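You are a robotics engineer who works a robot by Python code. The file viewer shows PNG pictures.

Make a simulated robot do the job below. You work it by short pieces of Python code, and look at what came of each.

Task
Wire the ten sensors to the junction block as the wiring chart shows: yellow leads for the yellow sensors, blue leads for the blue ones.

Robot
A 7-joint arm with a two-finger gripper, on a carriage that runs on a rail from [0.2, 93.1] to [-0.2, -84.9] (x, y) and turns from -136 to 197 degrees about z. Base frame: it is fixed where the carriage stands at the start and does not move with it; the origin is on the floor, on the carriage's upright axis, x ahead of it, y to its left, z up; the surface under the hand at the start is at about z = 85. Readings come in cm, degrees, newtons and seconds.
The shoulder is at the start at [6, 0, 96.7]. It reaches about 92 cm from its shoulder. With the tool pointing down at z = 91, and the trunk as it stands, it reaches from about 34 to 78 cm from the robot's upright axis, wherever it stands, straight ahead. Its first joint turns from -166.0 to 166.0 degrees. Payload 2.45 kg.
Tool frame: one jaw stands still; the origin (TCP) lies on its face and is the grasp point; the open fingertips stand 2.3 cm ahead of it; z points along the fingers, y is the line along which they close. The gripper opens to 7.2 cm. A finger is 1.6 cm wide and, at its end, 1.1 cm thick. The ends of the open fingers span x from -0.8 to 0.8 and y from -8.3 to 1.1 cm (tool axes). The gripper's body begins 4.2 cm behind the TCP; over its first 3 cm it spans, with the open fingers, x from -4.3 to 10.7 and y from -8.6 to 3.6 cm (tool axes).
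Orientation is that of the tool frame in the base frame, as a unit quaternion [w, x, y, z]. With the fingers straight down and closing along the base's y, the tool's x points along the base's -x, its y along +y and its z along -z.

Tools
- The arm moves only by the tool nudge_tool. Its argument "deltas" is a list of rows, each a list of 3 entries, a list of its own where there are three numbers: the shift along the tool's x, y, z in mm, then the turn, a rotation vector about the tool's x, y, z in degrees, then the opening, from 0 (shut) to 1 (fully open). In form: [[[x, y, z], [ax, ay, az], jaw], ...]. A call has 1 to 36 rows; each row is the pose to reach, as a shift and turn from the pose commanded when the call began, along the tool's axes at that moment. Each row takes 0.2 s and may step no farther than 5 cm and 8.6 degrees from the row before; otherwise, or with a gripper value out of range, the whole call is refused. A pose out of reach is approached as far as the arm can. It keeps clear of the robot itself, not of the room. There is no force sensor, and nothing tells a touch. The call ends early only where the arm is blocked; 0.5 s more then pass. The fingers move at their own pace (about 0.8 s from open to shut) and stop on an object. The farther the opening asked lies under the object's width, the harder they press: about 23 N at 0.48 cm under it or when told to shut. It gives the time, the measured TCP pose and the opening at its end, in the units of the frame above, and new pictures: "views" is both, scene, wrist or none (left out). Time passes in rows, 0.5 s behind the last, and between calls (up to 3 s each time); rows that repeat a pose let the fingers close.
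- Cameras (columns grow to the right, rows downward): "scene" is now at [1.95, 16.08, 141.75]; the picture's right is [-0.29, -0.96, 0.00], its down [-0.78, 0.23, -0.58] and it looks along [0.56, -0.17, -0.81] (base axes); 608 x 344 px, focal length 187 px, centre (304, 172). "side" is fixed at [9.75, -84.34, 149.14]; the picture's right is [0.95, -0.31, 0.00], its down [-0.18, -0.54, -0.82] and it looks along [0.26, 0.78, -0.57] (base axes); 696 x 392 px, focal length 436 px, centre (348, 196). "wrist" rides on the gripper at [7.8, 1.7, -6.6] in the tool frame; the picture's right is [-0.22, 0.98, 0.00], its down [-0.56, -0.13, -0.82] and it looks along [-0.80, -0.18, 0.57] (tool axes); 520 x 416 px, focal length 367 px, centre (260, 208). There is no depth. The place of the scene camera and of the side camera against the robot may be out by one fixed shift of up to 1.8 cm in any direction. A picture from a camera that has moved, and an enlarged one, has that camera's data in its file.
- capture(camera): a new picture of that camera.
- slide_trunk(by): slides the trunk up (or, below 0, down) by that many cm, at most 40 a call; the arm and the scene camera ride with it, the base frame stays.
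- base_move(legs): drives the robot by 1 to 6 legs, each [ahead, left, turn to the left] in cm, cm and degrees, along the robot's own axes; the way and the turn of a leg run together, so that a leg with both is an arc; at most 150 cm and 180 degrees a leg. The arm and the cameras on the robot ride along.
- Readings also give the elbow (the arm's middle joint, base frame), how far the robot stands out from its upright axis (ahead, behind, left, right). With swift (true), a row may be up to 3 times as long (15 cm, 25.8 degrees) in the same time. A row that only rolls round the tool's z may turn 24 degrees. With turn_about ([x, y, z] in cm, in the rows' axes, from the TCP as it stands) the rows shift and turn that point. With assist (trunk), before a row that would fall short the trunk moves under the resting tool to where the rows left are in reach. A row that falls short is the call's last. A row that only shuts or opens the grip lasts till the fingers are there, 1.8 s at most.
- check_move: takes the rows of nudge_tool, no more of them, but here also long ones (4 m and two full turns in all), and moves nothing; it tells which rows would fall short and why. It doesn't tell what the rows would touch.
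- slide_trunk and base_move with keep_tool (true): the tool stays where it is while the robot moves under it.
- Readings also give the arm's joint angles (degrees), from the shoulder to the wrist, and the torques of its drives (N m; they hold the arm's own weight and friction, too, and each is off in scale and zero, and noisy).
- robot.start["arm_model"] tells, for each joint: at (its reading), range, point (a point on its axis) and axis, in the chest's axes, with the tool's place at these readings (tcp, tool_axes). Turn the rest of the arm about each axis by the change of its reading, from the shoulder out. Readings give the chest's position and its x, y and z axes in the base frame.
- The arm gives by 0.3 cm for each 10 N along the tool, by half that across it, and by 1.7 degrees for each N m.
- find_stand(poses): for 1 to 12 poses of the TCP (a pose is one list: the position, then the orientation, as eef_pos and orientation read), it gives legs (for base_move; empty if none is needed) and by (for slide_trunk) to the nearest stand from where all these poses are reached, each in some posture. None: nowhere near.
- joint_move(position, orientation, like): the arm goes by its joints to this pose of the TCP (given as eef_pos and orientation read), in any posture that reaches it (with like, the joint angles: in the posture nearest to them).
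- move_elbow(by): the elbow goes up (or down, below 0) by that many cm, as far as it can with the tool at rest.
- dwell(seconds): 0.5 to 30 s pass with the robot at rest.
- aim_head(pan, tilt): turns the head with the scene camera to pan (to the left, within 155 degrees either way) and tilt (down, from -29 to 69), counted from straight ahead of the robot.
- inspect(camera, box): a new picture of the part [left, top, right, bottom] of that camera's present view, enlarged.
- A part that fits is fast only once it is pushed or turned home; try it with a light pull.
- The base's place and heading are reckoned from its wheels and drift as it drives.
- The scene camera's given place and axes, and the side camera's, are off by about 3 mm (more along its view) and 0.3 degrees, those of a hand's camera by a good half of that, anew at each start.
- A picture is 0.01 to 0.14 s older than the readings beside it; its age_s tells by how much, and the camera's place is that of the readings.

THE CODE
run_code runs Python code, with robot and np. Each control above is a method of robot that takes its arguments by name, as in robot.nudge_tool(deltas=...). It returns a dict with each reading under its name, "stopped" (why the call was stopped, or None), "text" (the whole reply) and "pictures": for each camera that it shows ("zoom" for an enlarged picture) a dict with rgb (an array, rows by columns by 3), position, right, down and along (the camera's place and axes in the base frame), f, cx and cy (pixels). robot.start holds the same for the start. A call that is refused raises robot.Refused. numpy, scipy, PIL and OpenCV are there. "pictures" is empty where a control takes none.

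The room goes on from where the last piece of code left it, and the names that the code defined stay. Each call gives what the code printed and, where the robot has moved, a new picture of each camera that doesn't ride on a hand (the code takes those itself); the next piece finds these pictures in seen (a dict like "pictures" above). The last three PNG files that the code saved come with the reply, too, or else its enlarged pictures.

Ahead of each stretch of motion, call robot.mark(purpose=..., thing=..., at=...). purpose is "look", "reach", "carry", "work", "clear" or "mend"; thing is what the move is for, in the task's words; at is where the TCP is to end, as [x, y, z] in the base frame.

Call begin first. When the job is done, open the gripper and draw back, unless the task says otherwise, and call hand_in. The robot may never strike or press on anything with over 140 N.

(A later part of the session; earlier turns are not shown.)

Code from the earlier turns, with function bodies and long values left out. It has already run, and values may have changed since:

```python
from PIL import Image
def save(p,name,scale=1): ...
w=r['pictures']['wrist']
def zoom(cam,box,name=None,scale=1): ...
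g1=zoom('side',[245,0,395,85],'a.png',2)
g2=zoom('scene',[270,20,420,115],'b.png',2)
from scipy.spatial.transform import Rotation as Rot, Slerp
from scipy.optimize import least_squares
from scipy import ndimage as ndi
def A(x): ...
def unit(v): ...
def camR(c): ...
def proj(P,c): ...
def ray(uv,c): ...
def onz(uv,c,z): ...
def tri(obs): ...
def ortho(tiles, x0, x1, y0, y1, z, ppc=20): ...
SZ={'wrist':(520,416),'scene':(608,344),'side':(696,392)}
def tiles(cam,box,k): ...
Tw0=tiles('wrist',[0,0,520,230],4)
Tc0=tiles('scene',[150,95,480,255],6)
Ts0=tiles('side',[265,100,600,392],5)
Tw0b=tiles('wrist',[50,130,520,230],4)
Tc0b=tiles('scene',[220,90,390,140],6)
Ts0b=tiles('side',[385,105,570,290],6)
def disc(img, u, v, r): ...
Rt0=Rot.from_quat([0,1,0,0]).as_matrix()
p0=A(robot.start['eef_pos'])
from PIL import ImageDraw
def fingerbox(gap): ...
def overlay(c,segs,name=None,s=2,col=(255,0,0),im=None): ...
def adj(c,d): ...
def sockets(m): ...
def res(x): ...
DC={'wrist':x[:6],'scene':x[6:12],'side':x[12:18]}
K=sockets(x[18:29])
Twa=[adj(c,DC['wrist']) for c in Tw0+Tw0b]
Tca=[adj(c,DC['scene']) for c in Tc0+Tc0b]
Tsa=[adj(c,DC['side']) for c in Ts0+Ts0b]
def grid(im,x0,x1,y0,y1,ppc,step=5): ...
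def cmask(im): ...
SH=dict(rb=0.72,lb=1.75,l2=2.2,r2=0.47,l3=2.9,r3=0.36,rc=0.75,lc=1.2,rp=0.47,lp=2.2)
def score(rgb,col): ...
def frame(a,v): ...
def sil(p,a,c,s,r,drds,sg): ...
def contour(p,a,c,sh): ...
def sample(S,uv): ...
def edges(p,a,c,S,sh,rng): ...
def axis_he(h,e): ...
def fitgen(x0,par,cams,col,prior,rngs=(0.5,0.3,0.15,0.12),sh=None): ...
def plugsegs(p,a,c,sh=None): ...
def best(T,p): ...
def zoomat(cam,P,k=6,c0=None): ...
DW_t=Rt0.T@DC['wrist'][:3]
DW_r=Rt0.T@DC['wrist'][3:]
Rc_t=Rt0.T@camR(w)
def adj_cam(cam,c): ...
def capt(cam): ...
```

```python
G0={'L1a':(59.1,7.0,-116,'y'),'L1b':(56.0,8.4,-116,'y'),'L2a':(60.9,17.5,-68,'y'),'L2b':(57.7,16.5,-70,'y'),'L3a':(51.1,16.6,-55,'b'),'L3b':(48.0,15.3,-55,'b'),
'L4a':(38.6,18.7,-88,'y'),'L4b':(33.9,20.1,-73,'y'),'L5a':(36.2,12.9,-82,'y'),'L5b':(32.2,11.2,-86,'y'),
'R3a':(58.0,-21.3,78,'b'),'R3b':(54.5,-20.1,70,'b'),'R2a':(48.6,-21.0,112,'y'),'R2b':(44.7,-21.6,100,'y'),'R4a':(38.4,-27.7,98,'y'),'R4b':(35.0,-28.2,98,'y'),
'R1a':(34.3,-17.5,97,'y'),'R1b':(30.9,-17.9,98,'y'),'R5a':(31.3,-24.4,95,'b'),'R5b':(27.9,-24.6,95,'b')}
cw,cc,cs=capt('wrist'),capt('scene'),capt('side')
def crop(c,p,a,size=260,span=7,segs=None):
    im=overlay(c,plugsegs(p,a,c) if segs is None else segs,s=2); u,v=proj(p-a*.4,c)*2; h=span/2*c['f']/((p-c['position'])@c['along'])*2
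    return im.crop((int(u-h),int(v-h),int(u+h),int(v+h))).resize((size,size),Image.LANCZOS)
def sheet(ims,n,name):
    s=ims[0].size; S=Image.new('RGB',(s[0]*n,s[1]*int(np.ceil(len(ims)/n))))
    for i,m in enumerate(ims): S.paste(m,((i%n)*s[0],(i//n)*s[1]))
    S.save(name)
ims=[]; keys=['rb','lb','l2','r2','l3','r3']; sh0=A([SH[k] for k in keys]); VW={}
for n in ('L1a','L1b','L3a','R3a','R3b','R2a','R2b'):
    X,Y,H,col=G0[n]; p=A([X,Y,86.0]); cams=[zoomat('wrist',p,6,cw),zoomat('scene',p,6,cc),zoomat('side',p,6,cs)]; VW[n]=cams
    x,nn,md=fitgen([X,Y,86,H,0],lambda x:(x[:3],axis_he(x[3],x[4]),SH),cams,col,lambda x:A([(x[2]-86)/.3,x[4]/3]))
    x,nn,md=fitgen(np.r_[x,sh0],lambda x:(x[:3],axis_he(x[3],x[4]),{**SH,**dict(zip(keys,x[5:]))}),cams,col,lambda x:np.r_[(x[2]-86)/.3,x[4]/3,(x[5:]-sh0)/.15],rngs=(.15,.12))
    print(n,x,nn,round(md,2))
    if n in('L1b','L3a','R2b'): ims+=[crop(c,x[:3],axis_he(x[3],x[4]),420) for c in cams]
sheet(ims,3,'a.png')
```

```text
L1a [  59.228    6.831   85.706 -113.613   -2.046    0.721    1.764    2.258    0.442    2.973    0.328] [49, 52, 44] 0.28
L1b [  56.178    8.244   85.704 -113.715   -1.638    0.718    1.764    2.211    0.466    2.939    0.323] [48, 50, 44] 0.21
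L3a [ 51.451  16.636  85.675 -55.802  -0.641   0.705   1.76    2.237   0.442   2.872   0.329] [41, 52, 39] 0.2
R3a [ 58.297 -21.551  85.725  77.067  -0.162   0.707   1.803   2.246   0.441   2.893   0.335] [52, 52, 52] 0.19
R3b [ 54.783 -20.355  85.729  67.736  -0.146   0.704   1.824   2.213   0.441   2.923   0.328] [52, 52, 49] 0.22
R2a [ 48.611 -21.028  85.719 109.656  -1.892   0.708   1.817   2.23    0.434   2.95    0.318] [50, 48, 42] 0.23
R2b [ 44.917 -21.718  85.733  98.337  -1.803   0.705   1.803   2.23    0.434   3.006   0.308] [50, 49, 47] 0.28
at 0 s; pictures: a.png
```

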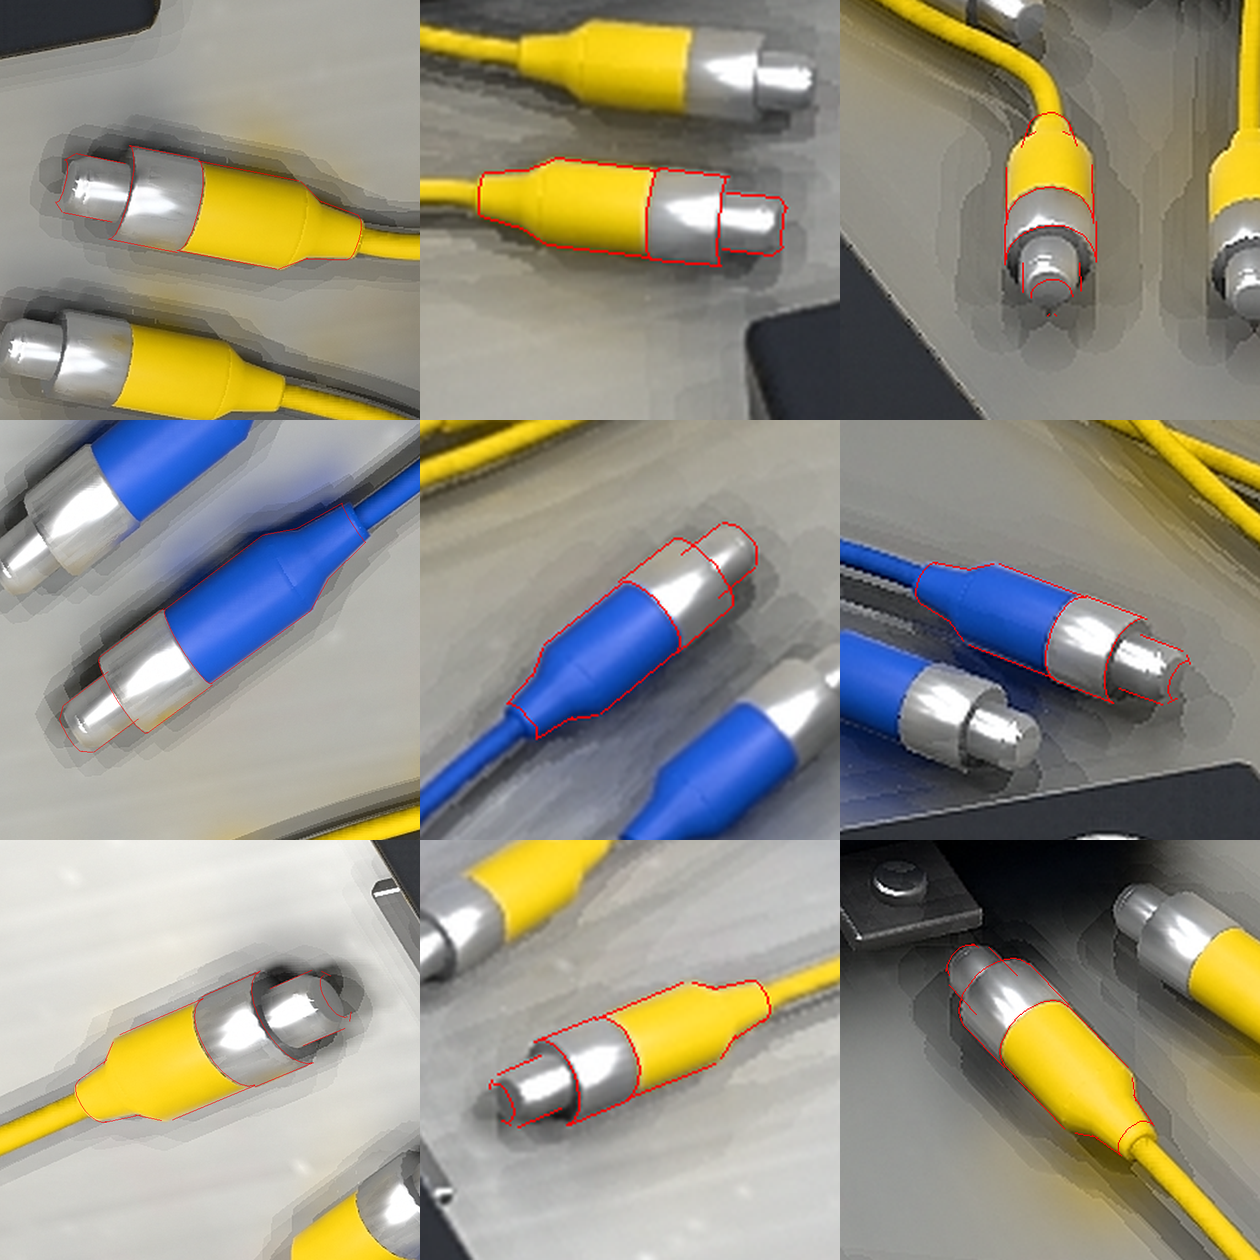

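```python
SH.update(rb=0.705,lb=1.8,l2=2.23,r2=0.44,l3=2.95,r3=0.325,rc=0.73,rp=0.45)
PL={}
def fit_lying(X,Y,H,col,cams,z=85.72,rngs=(0.5,0.3,0.15,0.12),sz=.1,se=3):
    x,nn,md=fitgen([X,Y,z,H,0],lambda x:(x[:3],axis_he(x[3],x[4]),SH),cams,col,lambda x:A([(x[2]-z)/sz,x[4]/se]),rngs=rngs)
    return x,nn,md
for n,(X,Y,H,col) in G0.items():
    p=A([X+.2,Y-.1,85.72]); cams=VW.get(n) or [zoomat('scene',p,6,cc),zoomat('side',p,6,cs)]
    x,nn,md=fit_lying(p[0],p[1],H,col,cams); PL[n]=(x,col); print(n,x,nn,round(md,2))
def boxsegs(lo,hi,R=np.eye(3),t=np.zeros(3)):
    c=[[x,y,z] for x in(lo[0],hi[0]) for y in (lo[1],hi[1]) for z in (lo[2],hi[2])]
    return A([(c[i],c[j]) for i in range(8) for j in range(i) if bin(i^j).count('1')==1])@R.T+t
def circ(cx,cy,z,r,n=24):
    q=[[cx+r*np.cos(t),cy+r*np.sin(t),z] for t in np.linspace(0,2*np.pi,n+1)]; return A(list(zip(q[:-1],q[1:])))
camp=A([7.8,1.7,-6.6])
GS=np.vstack([boxsegs((-2,-8.5,-7.4),(2,2.6,-4.2)),boxsegs((-4.3,-1.5,-9),(-2,1.5,-5.4)),boxsegs((-1.3,-1.3,-2.5),(1.3,1.3,0),Rc_t,camp),circ(0,0,-8.3,3.3),circ(0,0,-9.6,3.3),fingerbox(7.22)])
overlay(adj_cam('side',g1),GS@Rt0.T+p0,'a.png'); overlay(adj_cam('scene',g2),GS@Rt0.T+p0,'b.png')
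ST=np.vstack([boxsegs((62.4,-38.3,85),(62.7,30.4,87.6)),boxsegs((38.1,-15.7,85),(50.6,7.8,88.6))]+[boxsegs(s+A([-2.0,-1.5,-5.9]),s+A([1.6,1.5,0])) for s in K['S']])
overlay(adj_cam('side',zoom('side',[330,60,630,300])),ST,'c.png')
```

```text
L1a [  59.247    6.831   85.719 -113.175   -1.735] [49, 51, 38] 0.25
L1b [  56.18     8.248   85.716 -113.884   -1.442] [48, 50, 39] 0.23
L2a [ 61.16   17.567  85.783 -66.73   -1.634] [52, 41] 0.45
L2b [ 58.015  16.487  85.779 -67.594  -0.876] [35, 34] 0.31
L3a [ 51.439  16.625  85.693 -56.211  -0.185] [42, 52, 39] 0.15
L3b [ 48.351  15.286  85.697 -54.931  -0.782] [52, 40] 0.2
L4a [ 38.861  18.688  85.687 -84.766  -3.341] [52, 47] 0.08
L4b [ 34.1    20.132  85.744 -69.354  -2.798] [52, 43] 0.39
L5a [ 36.325  12.876  85.696 -80.39   -2.159] [52, 47] 0.26
L5b [ 32.339  11.212  85.691 -82.879  -2.95 ] [52, 47] 0.2
R3a [ 58.288 -21.556  85.733  77.062  -0.219] [52, 52, 52] 0.17
R3b [ 54.779 -20.355  85.734  67.826   0.001] [52, 52, 50] 0.17
R2a [ 48.606 -21.028  85.735 109.823  -1.167] [50, 48, 42] 0.13
R2b [ 44.913 -21.718  85.744  98.587  -0.965] [50, 49, 47] 0.23
R4a [ 38.588 -27.917  85.724  97.407  -1.663] [49, 44] 0.24
R4b [ 35.258 -28.337  85.732  96.797  -0.79 ] [42, 36] 0.22
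R1a [ 34.433 -17.624  85.734  95.312   0.135] [49, 45] 0.28
R1b [ 31.042 -17.995  85.733  96.469  -0.091] [50, 45] 0.4
R5a [ 31.44  -24.516  85.731  93.297   0.112] [49, 45] 0.32
R5b [ 28.059 -24.699  85.732  93.301  -0.144] [48, 46] 0.27
at 0 s; pictures: a.png, b.png, c.png
```

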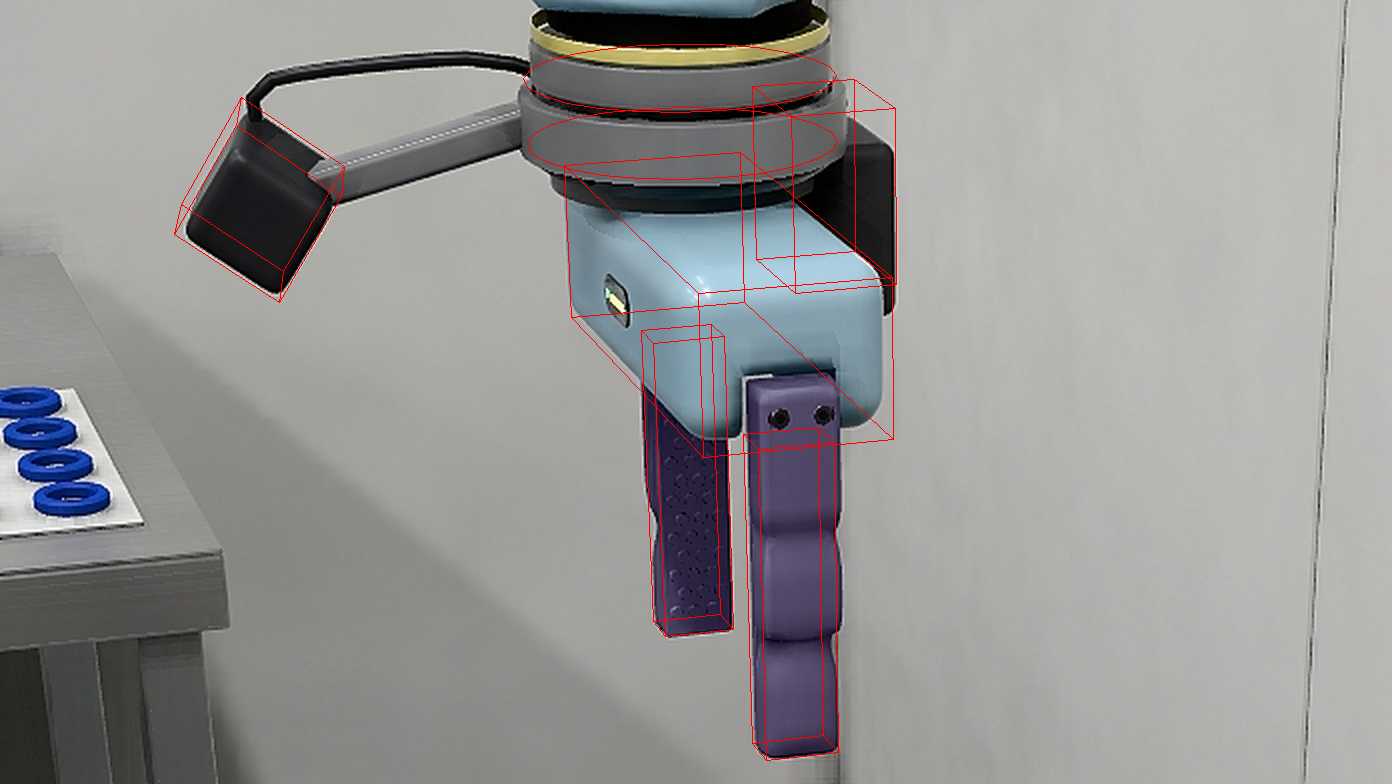

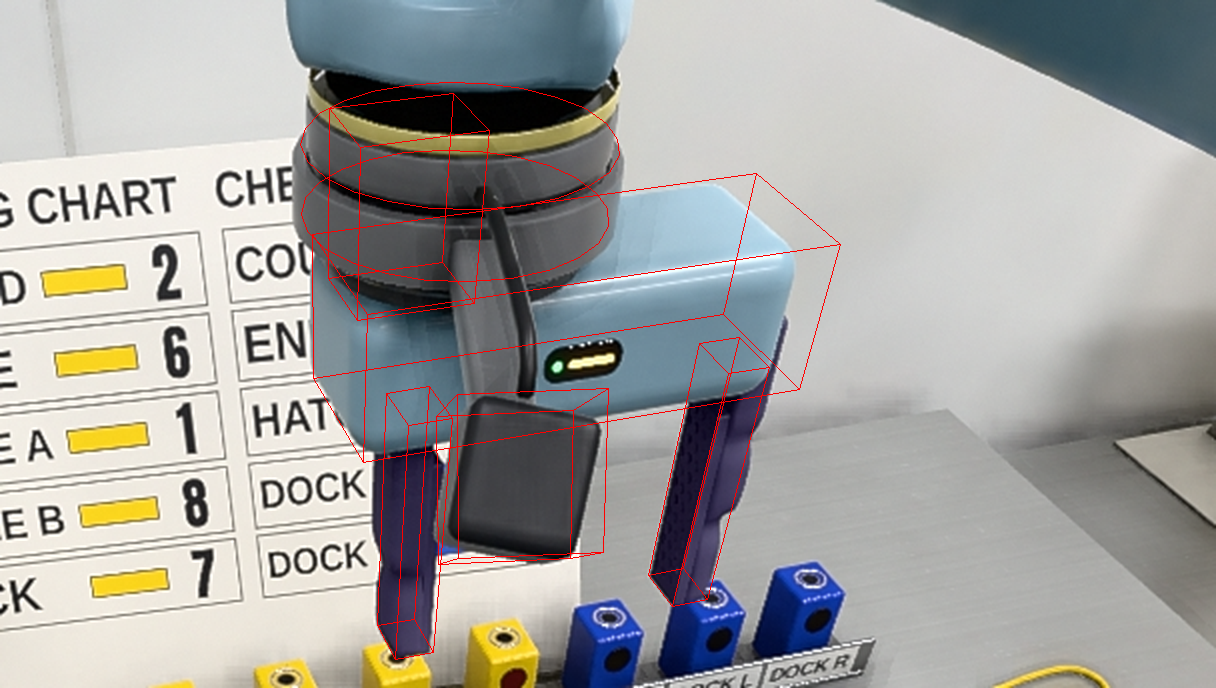

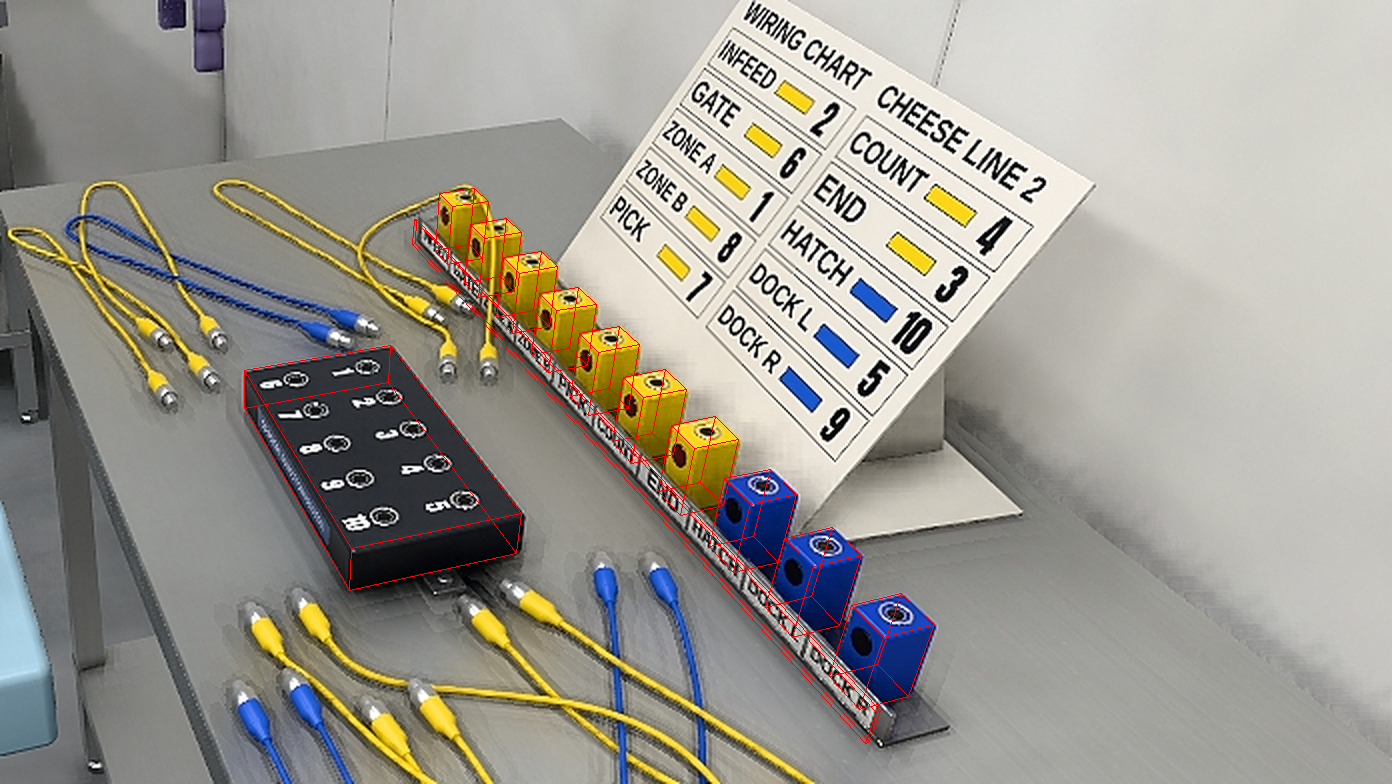

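```python
AM=robot.start['arm_model']; Q0=A(AM['at']); QR=A(AM['range']); JP=A(AM['point']); JA=A([unit(a) for a in AM['axis']])
CH=A([0.0,0.0,96.7]); Rtool0=Rot.from_matrix(A(AM['tool_axes']).T).as_matrix()
def fk(q,ch=None):
    R=np.eye(3); t=(CH if ch is None else A(ch)).copy(); pts=[];ax=[]
    for i in range(7):
        pts.append(R@JP[i]+t); ax.append(R@JA[i])
        Ri=Rot.from_rotvec(JA[i]*np.radians(q[i]-Q0[i])).as_matrix()
        t=t+R@(JP[i]-Ri@JP[i]); R=R@Ri
    return R@A(AM['tcp'])+t, R@Rtool0, A(pts), A(ax)
def jac(q,ch=None):
    p,R,pts,ax=fk(q,ch); return p,R,np.vstack([np.cross(ax,p-pts).T,ax.T]),pts
def ik(p,R,q,ch=None,it=60):
    q=A(q).copy()
    for _ in range(it):
        pc,Rc,J,_p=jac(q,ch); e=np.r_[p-pc,20*Rot.from_matrix(R@Rc.T).as_rotvec()]; J[3:]*=20
        if np.linalg.norm(e)<.01: break
        dq=J.T@np.linalg.solve(J@J.T+1*np.eye(6),e); dq*=min(1,.3/np.abs(dq).max())
        q=np.clip(q+np.degrees(dq),QR[:,0],QR[:,1])
    return q,np.linalg.norm(e)
def boxpts(lo,hi,d=0.5):
    g=[np.linspace(l,h,max(2,int(np.ceil((h-l)/d))+1)) for l,h in zip(lo,hi)]
    P=np.stack(np.meshgrid(*g,indexing='ij'),-1).reshape(-1,3)
    return P[((np.abs(P-lo)<1e-6)|(np.abs(P-hi)<1e-6)).any(1)]
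def cylpts(z0,z1,r): return A([[r*np.cos(t),r*np.sin(t),z] for z in np.linspace(z0,z1,max(2,int(abs(z1-z0)/.7)+1)) for t in np.linspace(0,2*np.pi,36)])
sph=np.random.RandomState(0).randn(400,3); sph/=np.linalg.norm(sph,axis=1)[:,None]
HAND={'body':np.vstack([boxpts((-1.95,-7.9,-7.3),(1.95,2.6,-4.2)),boxpts((-4.3,-1.5,-8.3),(-2,1.5,-4.6))]),
      'cam':np.vstack([boxpts((-1.3,-1.3,-2.5),(1.3,1.3,0))@Rc_t.T+camp,np.linspace([3.4,0.7,-9],[8,1.7,-7.8],12)]),
      'wrist':np.vstack([cylpts(-8.2,-11.5,3.5),cylpts(-11.5,-15,4.2),sph*5.5+A([0,0,-18.2])])}
def fingers(gap): return np.vstack([boxpts((-.8,0,0),(.8,1.1,2.3),.3),boxpts((-.8,0,-4.2),(.8,1.45,0)),boxpts((-.8,-gap-1.1,0),(.8,-gap,2.3),.3),boxpts((-.8,-gap-1.45,-4.2),(.8,-gap,0))])
BOX={'table':((25,-70,80),(100,55,85)),'block':((38.0,-15.8,85),(50.7,7.9,88.65)),'rail':((62.9,-38.3,85),(63.3,30.4,87.6))}
for i,s in enumerate(K['S']): BOX['S%d'%i]=(s+A([-2.0,-1.5,-6.2]),s+A([1.6,1.5,0.05]))
def dbox(P,lo,hi):
    d=np.maximum(A(lo)-P,P-A(hi)); return np.linalg.norm(np.maximum(d,0),axis=1)+np.minimum(d.max(1),0)
def dseg(P,a,b):
    t=np.clip((P-a)@(b-a)/((b-a)@(b-a)),0,1); return np.linalg.norm(P-a-t[:,None]*(b-a),axis=1)
DONE={}
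def clear(p,R,gap=2.2,skip=(),lying=True,extra=None):
    out={}
    for n,P in {**HAND,'fing':fingers(gap),**(extra or {})}.items():
        W_=P@R.T+p; c=[(dbox(W_,*b).min(),k) for k,b in BOX.items() if not(n=='fing' and k=='table')]
        c.append(((np.maximum(((W_[:,2]-85)*.5-(W_[:,0]-68.5)*.866),np.maximum(W_[:,1]-21,-22-W_[:,1]))).min(),'chart'))
        if lying:
            for k,(x,col) in PL.items():
                if k not in skip: a=axis_he(x[3],0); c.append((dseg(W_,x[:3]-a*1.8,x[:3]+a*1.6).min()-.72,k))
        for k,s in DONE.items():
            if k not in skip: c.append((dseg(W_,s,s+A([0,0,3.6])).min()-.72,k))
        m=min(c); out[n]=(round(float(m[0]),2),m[1])
    return out
UP=A([0,0,1.])
def a_tool(case,al): al=np.radians(al); return A([case*np.cos(al),0,np.sin(al)])   # case +1: tip on the camera side
def grip_tool(case,al,depth=0.60):
    al=np.radians(al); a=a_tool(case,np.degrees(al)); u=A([case*np.sin(al),0,-np.cos(al)])
    cor=A([-case*.78,0,2.3]); 
    lo=-depth/np.tan(al) if al>1e-3 else 0
    s0=-depth*np.tan(al); s1=min(depth/np.tan(max(al,1e-3)),1.56/np.cos(al)-depth*np.tan(al))
    return cor+u*depth+a*(s0+s1)/2+A([0,-.70,0]),a,u
def pick_pose(x,case,al,back=0.9,depth=0.60,side=0.0):
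    g,a,u=grip_tool(case,al,depth); aw=axis_he(x[3],0)
    R=np.c_[aw,UP,np.cross(aw,UP)]@np.c_[a,u,np.cross(a,u)].T
    return x[:3]-aw*back-R@g+R[:,1]*side,R
for n,(x,col) in PL.items():
    for case,als in((1,(55,45)),(-1,(33,20,10))):
        for al in als:
            if case<0 and n not in('L1a','L1b','L2a','L2b'): continue
            p,R=pick_pose(x,case,al,side=.2); q,e=ik(p,R,Q0,it=150)
            print(n,case,al,clear(p,R,1.95,skip=(n,)),q.round(),round(e,2))
```

```text
L1a 1 55 {'body': (-1.49, 'S2'), 'cam': (4.77, 'S2'), 'wrist': (-0.9, 'S1'), 'fing': (-0.11, 'rail')} [-14.  58.  13.  73. -86. 122. -70.] 0.0
L1a 1 45 {'body': (-1.12, 'S2'), 'cam': (5.98, 'S2'), 'wrist': (0.47, 'S2'), 'fing': (0.1, 'rail')} [-10.  54.  17.  77. -77. 110. -62.] 0.0
L1a -1 33 {'body': (-0.21, 'S2'), 'cam': (-0.97, 'S1'), 'wrist': (1.23, 'S2'), 'fing': (0.4, 'rail')} [ -8.  51.  14.  79. -64.  95. 120.] 0.0
L1a -1 20 {'body': (0.47, 'S3'), 'cam': (-0.71, 'S1'), 'wrist': (2.81, 'S2'), 'fing': (0.49, 'L1b')} [ -6.  46.  13.  85. -49.  78. 122.] 0.0
L1a -1 10 {'body': (0.39, 'S3'), 'cam': (0.41, 'S2'), 'wrist': (3.77, 'S2'), 'fing': (0.49, 'L1b')} [ -4.  43.  11.  90. -37.  65. 119.] 0.01
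L1b 1 55 {'body': (-1.4, 'S2'), 'cam': (7.13, 'S2'), 'wrist': (0.21, 'S1'), 'fing': (0.49, 'L1a')} [-14.  55.  16.  80. -84. 121. -63.] 0.0
L1b 1 45 {'body': (-1.12, 'S2'), 'cam': (8.12, 'S2'), 'wrist': (2.03, 'S1'), 'fing': (0.49, 'L1a')} [-11.  52.  19.  84. -75. 108. -56.] 0.0
L1b -1 33 {'body': (1.59, 'S2'), 'cam': (-1.47, 'S1'), 'wrist': (2.03, 'S2'), 'fing': (0.64, 'L1a')} [ -8.  48.  17.  86. -63.  93. 126.] 0.0
L1b -1 20 {'body': (2.25, 'S2'), 'cam': (-0.77, 'S1'), 'wrist': (3.57, 'S2'), 'fing': (0.64, 'L1a')} [ -6.  43.  15.  91. -49.  75. 128.] 0.0
L1b -1 10 {'body': (2.91, 'S2'), 'cam': (0.89, 'S1'), 'wrist': (4.54, 'S2'), 'fing': (0.64, 'L1a')} [ -4.  40.  13.  96. -37.  62. 125.] 0.0
L2a 1 55 {'body': (-1.3, 'S0'), 'cam': (7.74, 'S1'), 'wrist': (3.7, 'S0'), 'fing': (-0.2, 'rail')} [ -22.   52.   20.   89. -100.   98.  -67.] 0.01
L2a 1 45 {'body': (-1.28, 'S0'), 'cam': (7.45, 'S1'), 'wrist': (3.73, 'S0'), 'fing': (-0.17, 'rail')} [-18.  50.  23.  89. -91.  89. -67.] 0.0
L2a -1 33 {'body': (0.81, 'S1'), 'cam': (2.38, 'table'), 'wrist': (2.94, 'S0'), 'fing': (-0.16, 'rail')} [-19.  48.  16.  85. -72.  77. 106.] 0.0
L2a -1 20 {'body': (0.57, 'S1'), 'cam': (3.43, 'rail'), 'wrist': (3.72, 'S0'), 'fing': (-0.09, 'rail')} [-16.  46.  16.  85. -56.  68.  98.] 0.0
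L2a -1 10 {'body': (0.46, 'S1'), 'cam': (3.0, 'S0'), 'wrist': (4.42, 'S1'), 'fing': (-0.09, 'rail')} [-12.  45.  16.  85. -44.  63.  90.] 0.0
L2b 1 55 {'body': (1.02, 'rail'), 'cam': (9.93, 'S1'), 'wrist': (3.99, 'table'), 'fing': (0.42, 'L2a')} [-22.  49.  21.  96. -99.  97. -62.] 0.0
L2b 1 45 {'body': (1.44, 'S1'), 'cam': (9.38, 'S2'), 'wrist': (5.69, 'table'), 'fing': (0.42, 'L2a')} [-18.  47.  23.  97. -90.  88. -62.] 0.0
L2b -1 33 {'body': (3.47, 'S1'), 'cam': (2.38, 'table'), 'wrist': (5.13, 'S0'), 'fing': (0.58, 'L2a')} [-18.  45.  18.  93. -74.  75. 112.] 0.0
L2b -1 20 {'body': (3.04, 'S1'), 'cam': (4.79, 'table'), 'wrist': (5.29, 'S1'), 'fing': (0.57, 'L2a')} [-15.  42.  17.  93. -57.  64. 104.] 0.0
L2b -1 10 {'body': (2.6, 'S1'), 'cam': (5.9, 'S0'), 'wrist': (5.11, 'S1'), 'fing': (0.57, 'L2a')} [-11.  41.  17.  93. -43.  59.  94.] 0.0
L3a 1 55 {'body': (1.17, 'table'), 'cam': (10.0, 'table'), 'wrist': (3.9, 'table'), 'fing': (0.51, 'L3b')} [ -23.   43.   24.  114. -103.   90.  -50.] 0.0
L3a 1 45 {'body': (2.48, 'table'), 'cam': (10.35, 'L3b'), 'wrist': (5.6, 'table'), 'fing': (0.59, 'L3b')} [-19.  40.  25. 115. -94.  79. -52.] 0.0
L3b 1 55 {'body': (1.17, 'table'), 'cam': (9.42, 'L4a'), 'wrist': (3.56, 'L4a'), 'fing': (0.45, 'L3a')} [ -23.   40.   25.  122. -103.   88.  -45.] 0.0
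L3b 1 45 {'body': (2.49, 'table'), 'cam': (9.81, 'block'), 'wrist': (5.01, 'L4a'), 'fing': (0.45, 'L3a')} [-19.  37.  26. 122. -94.  76. -47.] 0.0
L4a 1 55 {'body': (1.16, 'table'), 'cam': (9.92, 'L4b'), 'wrist': (3.89, 'table'), 'fing': (1.47, 'L4b')} [-26.  45.  32. 114. -84. 107. -38.] 0.0
L4a 1 45 {'body': (2.48, 'table'), 'cam': (10.39, 'L4b'), 'wrist': (5.6, 'table'), 'fing': (1.47, 'L4b')} [-23.  41.  33. 117. -76.  94. -35.] 0.01
L4b 1 55 {'body': (1.22, 'table'), 'cam': (10.05, 'table'), 'wrist': (3.95, 'table'), 'fing': (1.9, 'L4a')} [-31.  43.  37. 124. -87. 104. -33.] 0.0
L4b 1 45 {'body': (2.53, 'table'), 'cam': (11.09, 'table'), 'wrist': (5.66, 'table'), 'fing': (1.86, 'L4a')} [-27.  38.  38. 126. -81.  90. -31.] 0.0
L5a 1 55 {'body': (-0.23, 'L4b'), 'cam': (8.56, 'L4b'), 'wrist': (2.8, 'L4b'), 'fing': (0.78, 'L4a')} [-23.  40.  32. 128. -83.  97. -30.] 0.0
L5a 1 45 {'body': (1.04, 'L4b'), 'cam': (9.62, 'L4b'), 'wrist': (4.24, 'L4b'), 'fing': (1.05, 'L4a')} [-20.  35.  32. 130. -77.  84. -29.] 0.0
L5b 1 55 {'body': (1.17, 'table'), 'cam': (9.61, 'L4b'), 'wrist': (3.16, 'L4b'), 'fing': (1.02, 'L5a')} [-22.  39.  35. 134. -79.  94. -23.] 0.01
L5b 1 45 {'body': (2.14, 'L4b'), 'cam': (10.71, 'L4b'), 'wrist': (4.7, 'L4b'), 'fing': (1.17, 'L5a')} [-20.  33.  34. 136. -74.  81. -23.] 0.01
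R3a 1 55 {'body': (1.21, 'table'), 'cam': (6.24, 'S8'), 'wrist': (3.43, 'S9'), 'fing': (0.89, 'R3b')} [ 35.  56.  -5.  76.  20. 103.   9.] 0.0
R3a 1 45 {'body': (2.52, 'table'), 'cam': (5.96, 'S7'), 'wrist': (3.4, 'S8'), 'fing': (0.89, 'R3b')} [34. 53. -4. 78. 18. 92. 17.] 0.0
R3b 1 55 {'body': (1.21, 'table'), 'cam': (8.26, 'S7'), 'wrist': (3.94, 'table'), 'fing': (1.03, 'R3a')} [36. 49. -6. 92. 31. 91.  9.] 0.0
R3b 1 45 {'body': (2.52, 'R2b'), 'cam': (7.72, 'S7'), 'wrist': (5.65, 'table'), 'fing': (1.02, 'R3a')} [35. 46. -5. 93. 28. 80. 19.] 0.0
R2a 1 55 {'body': (1.21, 'table'), 'cam': (10.04, 'table'), 'wrist': (3.94, 'table'), 'fing': (0.96, 'R2b')} [ 35.  55.  -3.  79. -12. 119. -18.] 0.0
R2a 1 45 {'body': (2.53, 'table'), 'cam': (9.43, 'block'), 'wrist': (5.65, 'table'), 'fing': (0.95, 'R2b')} [ 34.  50.  -3.  84.  -8. 105. -10.] 0.0
R2b 1 55 {'body': (1.22, 'table'), 'cam': (10.05, 'table'), 'wrist': (3.95, 'table'), 'fing': (1.06, 'R2a')} [ 38.  50.  -7.  90.  -1. 110. -15.] 0.0
R2b 1 45 {'body': (2.48, 'R4a'), 'cam': (9.98, 'block'), 'wrist': (5.66, 'table'), 'fing': (1.05, 'R2a')} [37. 46. -6. 94.  2. 97. -7.] 0.01
R4a 1 55 {'body': (1.2, 'table'), 'cam': (10.03, 'table'), 'wrist': (3.93, 'table'), 'fing': (0.49, 'R4b')} [ 43.  51. -13.  90.  -7. 115. -26.] 0.0
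R4a 1 45 {'body': (2.51, 'table'), 'cam': (11.07, 'table'), 'wrist': (5.63, 'table'), 'fing': (0.49, 'R4b')} [ 42.  46. -13.  95.  -2. 101. -18.] 0.0
R4b 1 55 {'body': (1.21, 'table'), 'cam': (10.04, 'table'), 'wrist': (3.94, 'table'), 'fing': (0.64, 'R4a')} [ 45.  49. -15.  95.  -8. 113. -29.] 0.0
R4b 1 45 {'body': (2.52, 'table'), 'cam': (10.58, 'R4a'), 'wrist': (5.64, 'table'), 'fing': (0.64, 'R4a')} [ 43.  44. -15.  99.  -3. 100. -21.] 0.0
R1a 1 55 {'body': (0.14, 'R4b'), 'cam': (8.84, 'R4a'), 'wrist': (2.58, 'R4b'), 'fing': (0.51, 'R1b')} [ 40.  41. -11. 115.   6.  95. -19.] 0.0
R1a 1 45 {'body': (1.28, 'R4b'), 'cam': (8.54, 'block'), 'wrist': (4.25, 'R4b'), 'fing': (0.51, 'R1b')} [ 39.  36.  -9. 118.   8.  83. -11.] 0.01
R1b 1 55 {'body': (-0.22, 'R5a'), 'cam': (8.8, 'R5a'), 'wrist': (2.79, 'R4b'), 'fing': (0.66, 'R1a')} [ 41.  40. -13. 118.   3.  94. -23.] 0.0
R1b 1 45 {'body': (1.08, 'R5a'), 'cam': (9.08, 'block'), 'wrist': (4.41, 'R4b'), 'fing': (0.66, 'R1a')} [ 41.  35. -12. 122.   6.  82. -15.] 0.01
R5a 1 55 {'body': (1.21, 'table'), 'cam': (8.97, 'R4b'), 'wrist': (3.94, 'table'), 'fing': (0.52, 'R5b')} [ 45.  44. -17. 108.  -2. 104. -27.] 0.0
R5a 1 45 {'body': (2.49, 'R4b'), 'cam': (9.84, 'R4b'), 'wrist': (5.64, 'table'), 'fing': (0.52, 'R5b')} [ 44.  39. -16. 112.   3.  91. -19.] 0.0
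R5b 1 55 {'body': (1.21, 'table'), 'cam': (10.04, 'table'), 'wrist': (3.94, 'table'), 'fing': (0.67, 'R5a')} [ 46.  43. -19. 111.  -3. 102. -30.] 0.0
R5b 1 45 {'body': (2.52, 'table'), 'cam': (10.56, 'R5a'), 'wrist': (5.64, 'table'), 'fing': (0.67, 'R5a')} [ 45.  38. -18. 115.   2.  89. -23.] 0.0
at 0 s; pictures: none, as the robot has not moved
```

```python
za=adj_cam('scene',zoom('scene',[200,112,301,169],'a.png',2)); zb=adj_cam('side',zoom('side',[355,105,471,180],'b.png',2))
ims=[]
for z in (85.3,87,89,91):
    a=score(ortho(Tca,50,72,4,40,z,16),'y'); b=score(ortho(Tsa,50,72,4,40,z,16),'y'); c=score(ortho(Twa,50,72,4,40,z,16),'y')
    ims.append(grid((np.dstack([a,b,c])*255).astype(np.uint8),50,72,4,40,16,2))
sheet(ims,2,'c.png')
```

```text
at 0 s; pictures: a.png, b.png, c.png
```

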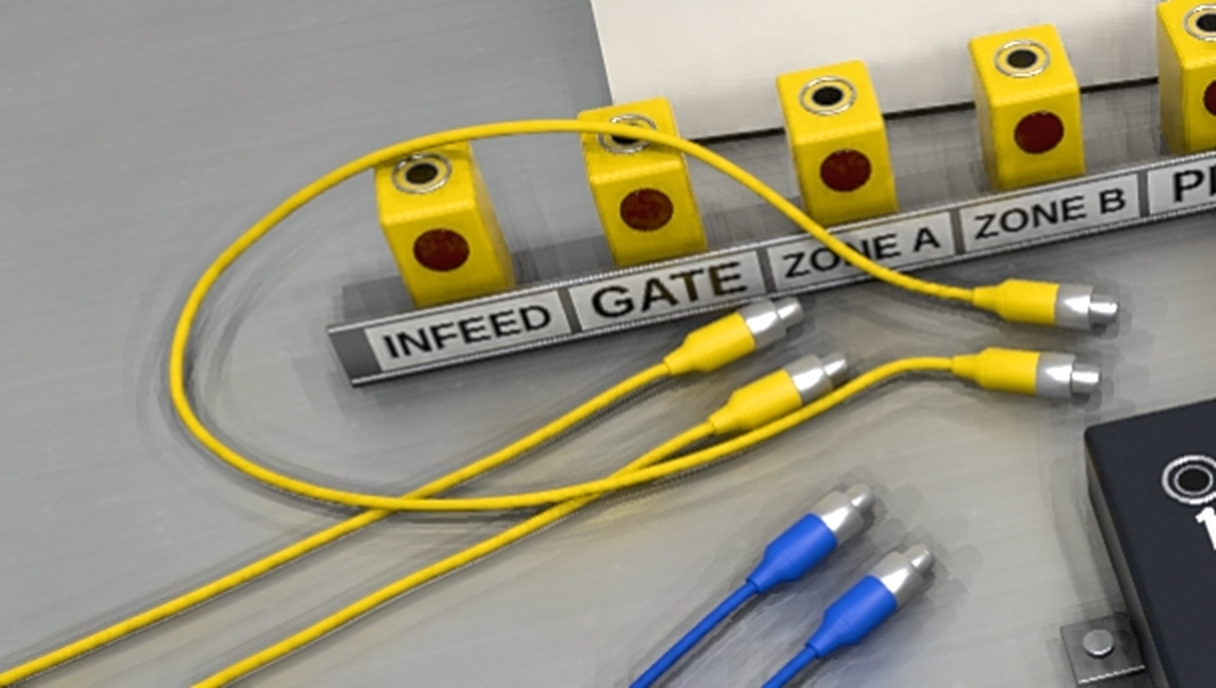

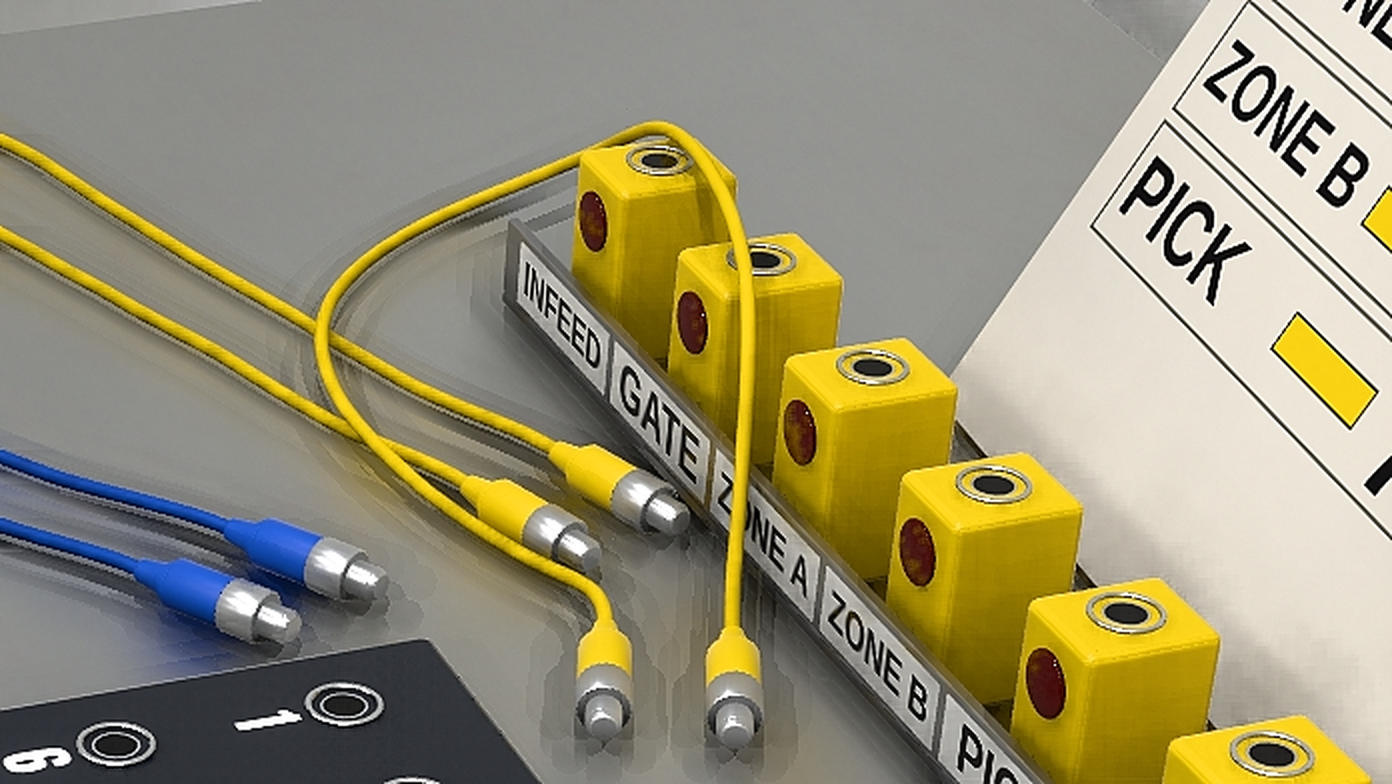

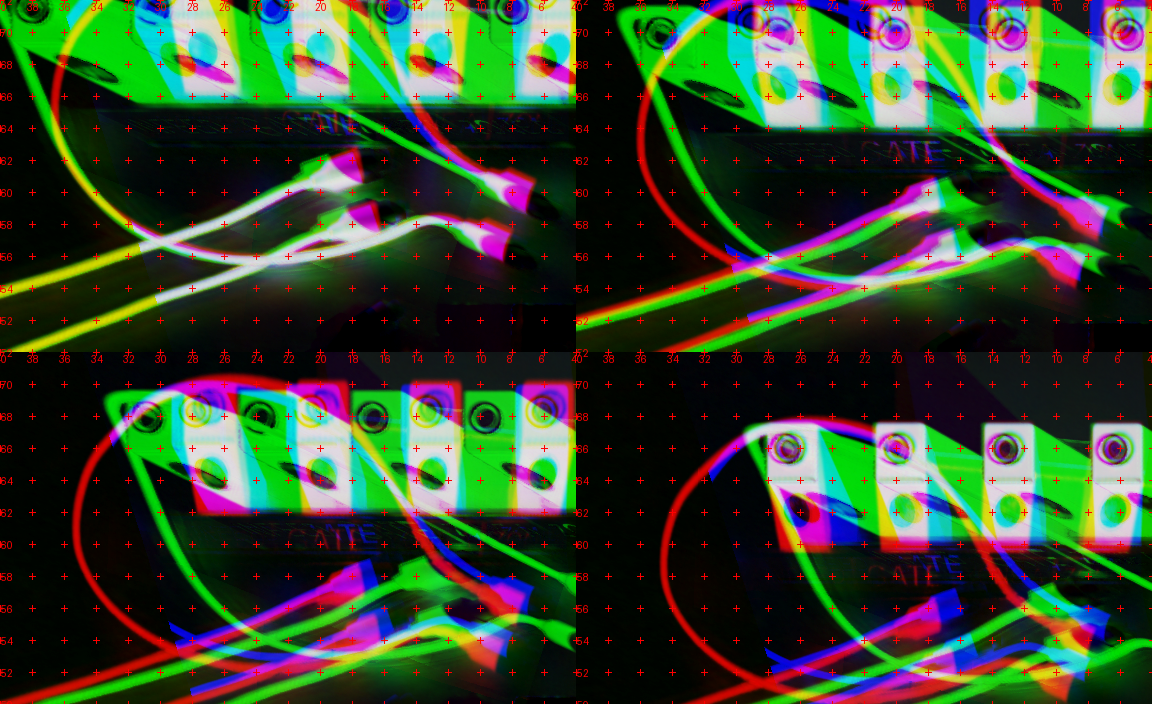

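```python
CMD={'p':A([32.52,4.28,120.03]),'R':Rt0.copy(),'gap':7.2}; LAST=dict(robot.start); LOG=[]
def q2R(q): return Rot.from_quat([q[1],q[2],q[3],q[0]]).as_matrix()
def meas(): return A(LAST['eef_pos']),q2R(LAST['orientation'])
def ang(R1,R2): return np.degrees(Rot.from_matrix(R1.T@R2).magnitude())
def traj(keys,ref=np.zeros(3),v=3.6,wv=8.0,blend=1.2,start=None,ease=1.0):
    # keys: (tcp,R,gap[,speed]); rounded corners, eased ends; returns rows (tcp,R,gap)
    ks=[start or (CMD['p'],CMD['R'],CMD['gap'])]+list(keys)
    P=A([k[0]+k[1]@ref for k in ks]); Rs=Rot.from_matrix(A([k[1] for k in ks])); G=A([k[2] for k in ks])
    T=[0]
    for i in range(1,len(ks)):
        vv=ks[i][3] if len(ks[i])>3 else v
        T.append(T[-1]+max(np.linalg.norm(P[i]-P[i-1])/vv,np.linalg.norm(ks[i][0]-ks[i-1][0])/vv,ang(ks[i][1],ks[i-1][1])/wv,0.05))
    T=A(T); n=int(np.ceil(T[-1]+2*blend*ease-1e-6)); T=T*(n-2*blend*ease)/T[-1]
    sl=Slerp(T,Rs); out=[]; off=np.linspace(-blend,blend,21); wt=1-np.abs(off)/(blend*1.1); wt/=wt.sum()
    for j in range(1,n+1):
        t=np.clip(j-blend*ease+off,0,T[-1])
        if j==n: t[:]=T[-1]
        p=A([np.interp(t,T,P[:,k])@wt for k in range(3)]); R=sl(t).mean(wt).as_matrix()
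        out.append((p-R@ref,R,float(np.interp(t,T,G)@wt)))
    return out
def rows_of(tr):
    return [[[round(float(x),3) for x in CMD['R'].T@(p-CMD['p'])*10],[round(float(x),4) for x in np.degrees(Rot.from_matrix(CMD['R'].T@R).as_rotvec())],round(float(np.clip(g/7.2,0,1)),4)] for p,R,g in tr]
def audit(tr,skip=(),held=None,lying=True,show=True):
    worst={}; q=A(LAST['joint angles']); qs=[]
    for i,(p,R,g) in enumerate(tr):
        c=clear(p,R,max(g,1.4),skip,lying,extra=held)
        for k,v in c.items():
            if k not in worst or v[0]<worst[k][0]: worst[k]=v+(i,)
    st=[(np.linalg.norm(b[0]-a[0]),ang(a[1],b[1])) for a,b in zip([(CMD['p'],CMD['R'])]+tr[:-1],tr)]
    if show: print(len(tr),'rows, max step',np.max(st,0).round(1),worst)
    return worst
def chk(tr):
    r=robot.check_move(deltas=rows_of(tr[:36])); print(r['text'][:600]); return r
def go(tr,verbose=True,**kw):
    global LAST
    for i in range(0,len(tr),36):
        part=tr[i:i+36]; r=robot.nudge_tool(deltas=rows_of(part),**kw); LAST=r
        CMD.update(p=part[-1][0].copy(),R=part[-1][1].copy(),gap=part[-1][2])
        pm,Rm=meas(); LOG.append((dict(CMD),{k:v for k,v in r.items() if k!='pictures'}))
        if verbose: print('t',r['clock'],'err',(pm-CMD['p']).round(2),np.degrees(Rot.from_matrix(Rm@CMD['R'].T).as_rotvec()).round(2),'gap',r['finger_gap'],'q',r['joint angles'],'tau',r['joint torques'])
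        if r['stopped']:
            print('STOPPED',r['stopped'],r['text']); raise RuntimeError('stopped')
    return r
def mark(purpose,thing,p): robot.mark(purpose=purpose,thing=thing,at=[round(float(x),1) for x in p])
def ins_pose(sock,h,yaw,pt,at,lean=None):
    # plug (boundary point pt, axis at, tool frame) straight down, collar face h above the socket; tool z heading = yaw
    f=A([np.cos(np.radians(yaw)),np.sin(np.radians(yaw)),0]); zt=A([0,0,1.]); zt=unit(zt-at*(zt@at))
    if abs(at[0])>0 and at[0]<0: pass
    R=np.c_[-UP,f,np.cross(-UP,f)]@np.c_[at,zt,np.cross(at,zt)].T
    return sock+UP*(h+SH['lc'])-R@pt,R
pg,Rg=pick_pose(PL['L1a'][0],-1,10,side=.22)
pre=pg+UP*3.0
tr=traj([(pre+UP*5,Rg,2.0),(pre,Rg,2.0,2.5)])
audit(tr); chk(tr)
g,a,u=grip_tool(-1,10); pi,Ri=ins_pose(K['S'][6],0,0,g+a*.9,a); print(pi,Ri.round(2),clear(pi,Ri,1.4),ik(pi,Ri,ik(pg,Rg,Q0,it=200)[0],it=200))
```

```text
19 rows, max step [2.6 7.8] {'body': (3.26, 'S3', 18), 'cam': (3.29, 'S2', 18), 'wrist': (6.76, 'S2', 18), 'fing': (1.27, 'rail', 18)}
every row is in reach
[ 63.811 -14.927  93.629] [[ 0.17  0.    0.98]
 [ 0.   -1.    0.  ]
 [ 0.98  0.   -0.17]] {'body': (4.43, 'S6'), 'cam': (10.87, 'S6'), 'wrist': (2.65, 'block'), 'fing': (1.18, 'S6')} (array([ 55.778,  49.688,  47.623, 122.115,   2.319, -60.031, 166.848]), np.float64(0.00033558210550871533))
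at 0 s; pictures: scene, side
```

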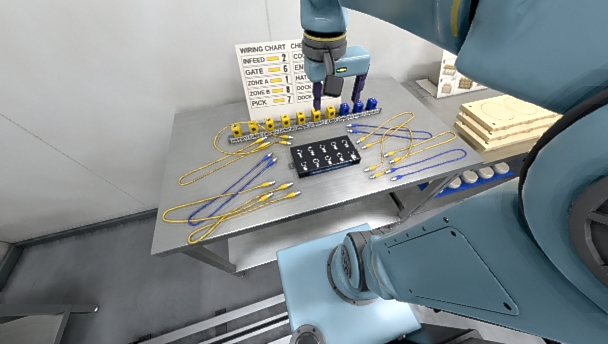

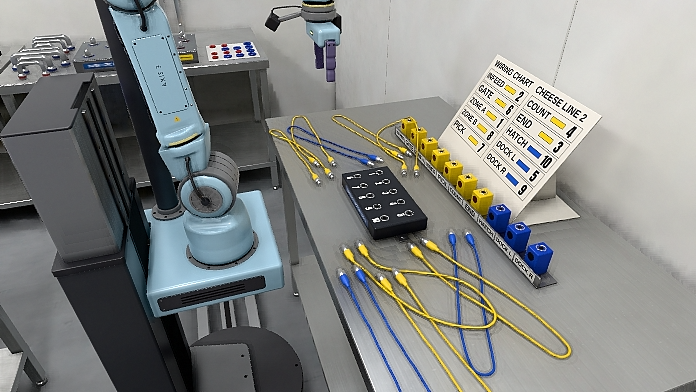

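```python
def simq(tr,q,ch=None):
    Q=[]
    for p,R,g in tr:
        q,e=ik(p,R,q,ch); Q.append(np.r_[q,e])
    return A(Q)
Qa=simq(tr,Q0); print(Qa[-1].round())
for yaw in (0,20,40,55):
    pi,Ri=ins_pose(K['S'][6],2.2,yaw,g+a*.9,a)
    t2=traj([(pg+UP*8,Rg,0),(pi+A([-3,2,4]),Ri,0),(pi,Ri,0)],ref=g,start=(pg,Rg,0))
    Qb=simq(t2,Qa[-1,:7]); print(yaw,len(t2),Qb[-1].round(),'max dq',np.abs(np.diff(Qb[:,:7],axis=0)).max(0).round(),Qb[:,7].max().round(2), clear(pi-UP*2.2,Ri,2.2))
    r=robot.check_move(deltas=rows_of(tr[3::3]+[(pg,Rg,2)]+t2)); print({k:v for k,v in r.items() if k!='pictures'})
```

```text
[ -3.  40.  13.  88. -38.  70. 117.   0.]
0 20 [ 65.  56.  63. 122.   9. -55. 149.   0.] max dq [ 9.  5.  9.  4.  7. 10.  5.] 0.01 {'body': (4.43, 'S6'), 'cam': (10.87, 'S6'), 'wrist': (2.65, 'block'), 'fing': (1.18, 'S6')}
{'stopped': None, 'text': 'every row is in reach', 'every row is in reach': ''}
20 19 [ 76.  79.  84. 114.  13. -19.  98.   0.] max dq [11.  9. 10.  4.  9.  9.  5.] 0.01 {'body': (2.99, 'S7'), 'cam': (10.09, 'S7'), 'wrist': (4.16, 'block'), 'fing': (1.18, 'S6')}
{'stopped': None, 'text': 'every row is in reach', 'every row is in reach': ''}
40 18 [ 74.  74.  76. 101.  27.  20.  63.   0.] max dq [9. 8. 8. 4. 9. 8. 7.] 0.01 {'body': (1.35, 'S7'), 'cam': (8.72, 'S7'), 'wrist': (4.1, 'S7'), 'fing': (1.18, 'S6')}
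{'stopped': None, 'text': 'every row is in reach', 'every row is in reach': ''}
55 18 [66. 68. 64. 89. 22. 50. 53.  0.] max dq [8. 6. 6. 4. 8. 7. 7.] 0.01 {'body': (0.15, 'S7'), 'cam': (7.77, 'S7'), 'wrist': (2.56, 'S8'), 'fing': (1.18, 'S6')}
{'stopped': None, 'text': 'every row is in reach', 'every row is in reach': ''}
at 0 s; pictures: scene, side
```

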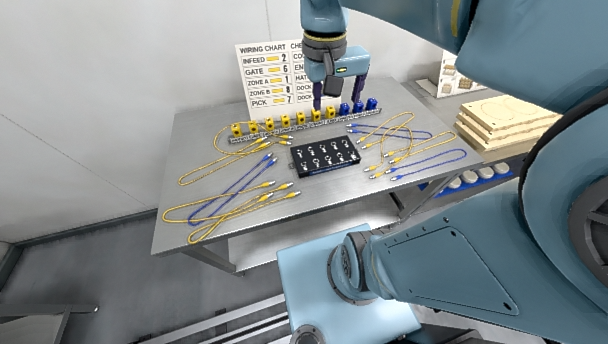

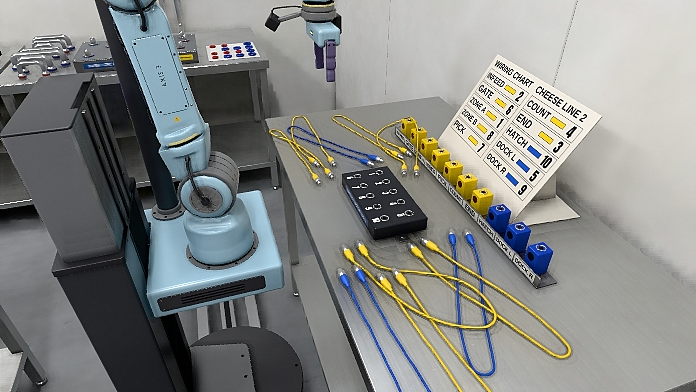

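```python
mark('reach','yellow lead for END, first plug',pg)
go(tr)
cw=capt('wrist'); x0=PL['L1a'][0]
zw=zoomat('wrist',x0[:3],1.6,cw)
x,nn,md=fit_lying(x0[0],x0[1],x0[3],'y',[zw],sz=.3); print(x,nn,md,x-x0)
pm,Rm=meas()
im=overlay(cw,plugsegs(x[:3],axis_he(x[3],x[4]),cw)); overlay(cw,fingerbox(LAST['finger_gap'])@Rm.T+pm,'a.png',col=(0,255,0),im=im)
overlay(zw,plugsegs(x[:3],axis_he(x[3],x[4]),zw),'b.png')
save(zoomat('side',pm+A([0,0,5]),3),'c.png',2)
```

```text
t 4.2 err [ 0.09  0.03 -0.16] [-0.01  0.04  0.17] gap 2.01 q [-4.2, 40.5, 10.3, 88.2, -36.3, 69.2, 116.2] tau [0.14, -23.72, 0.59, -7.03, 0.01, -0.05, -0.04]
[  59.53     6.818   85.642 -115.284   -1.931] [45] 0.21926700176816097 [ 0.282 -0.014 -0.077 -2.11  -0.197]
at 4 s; pictures: scene, side, a.png, b.png, c.png
```

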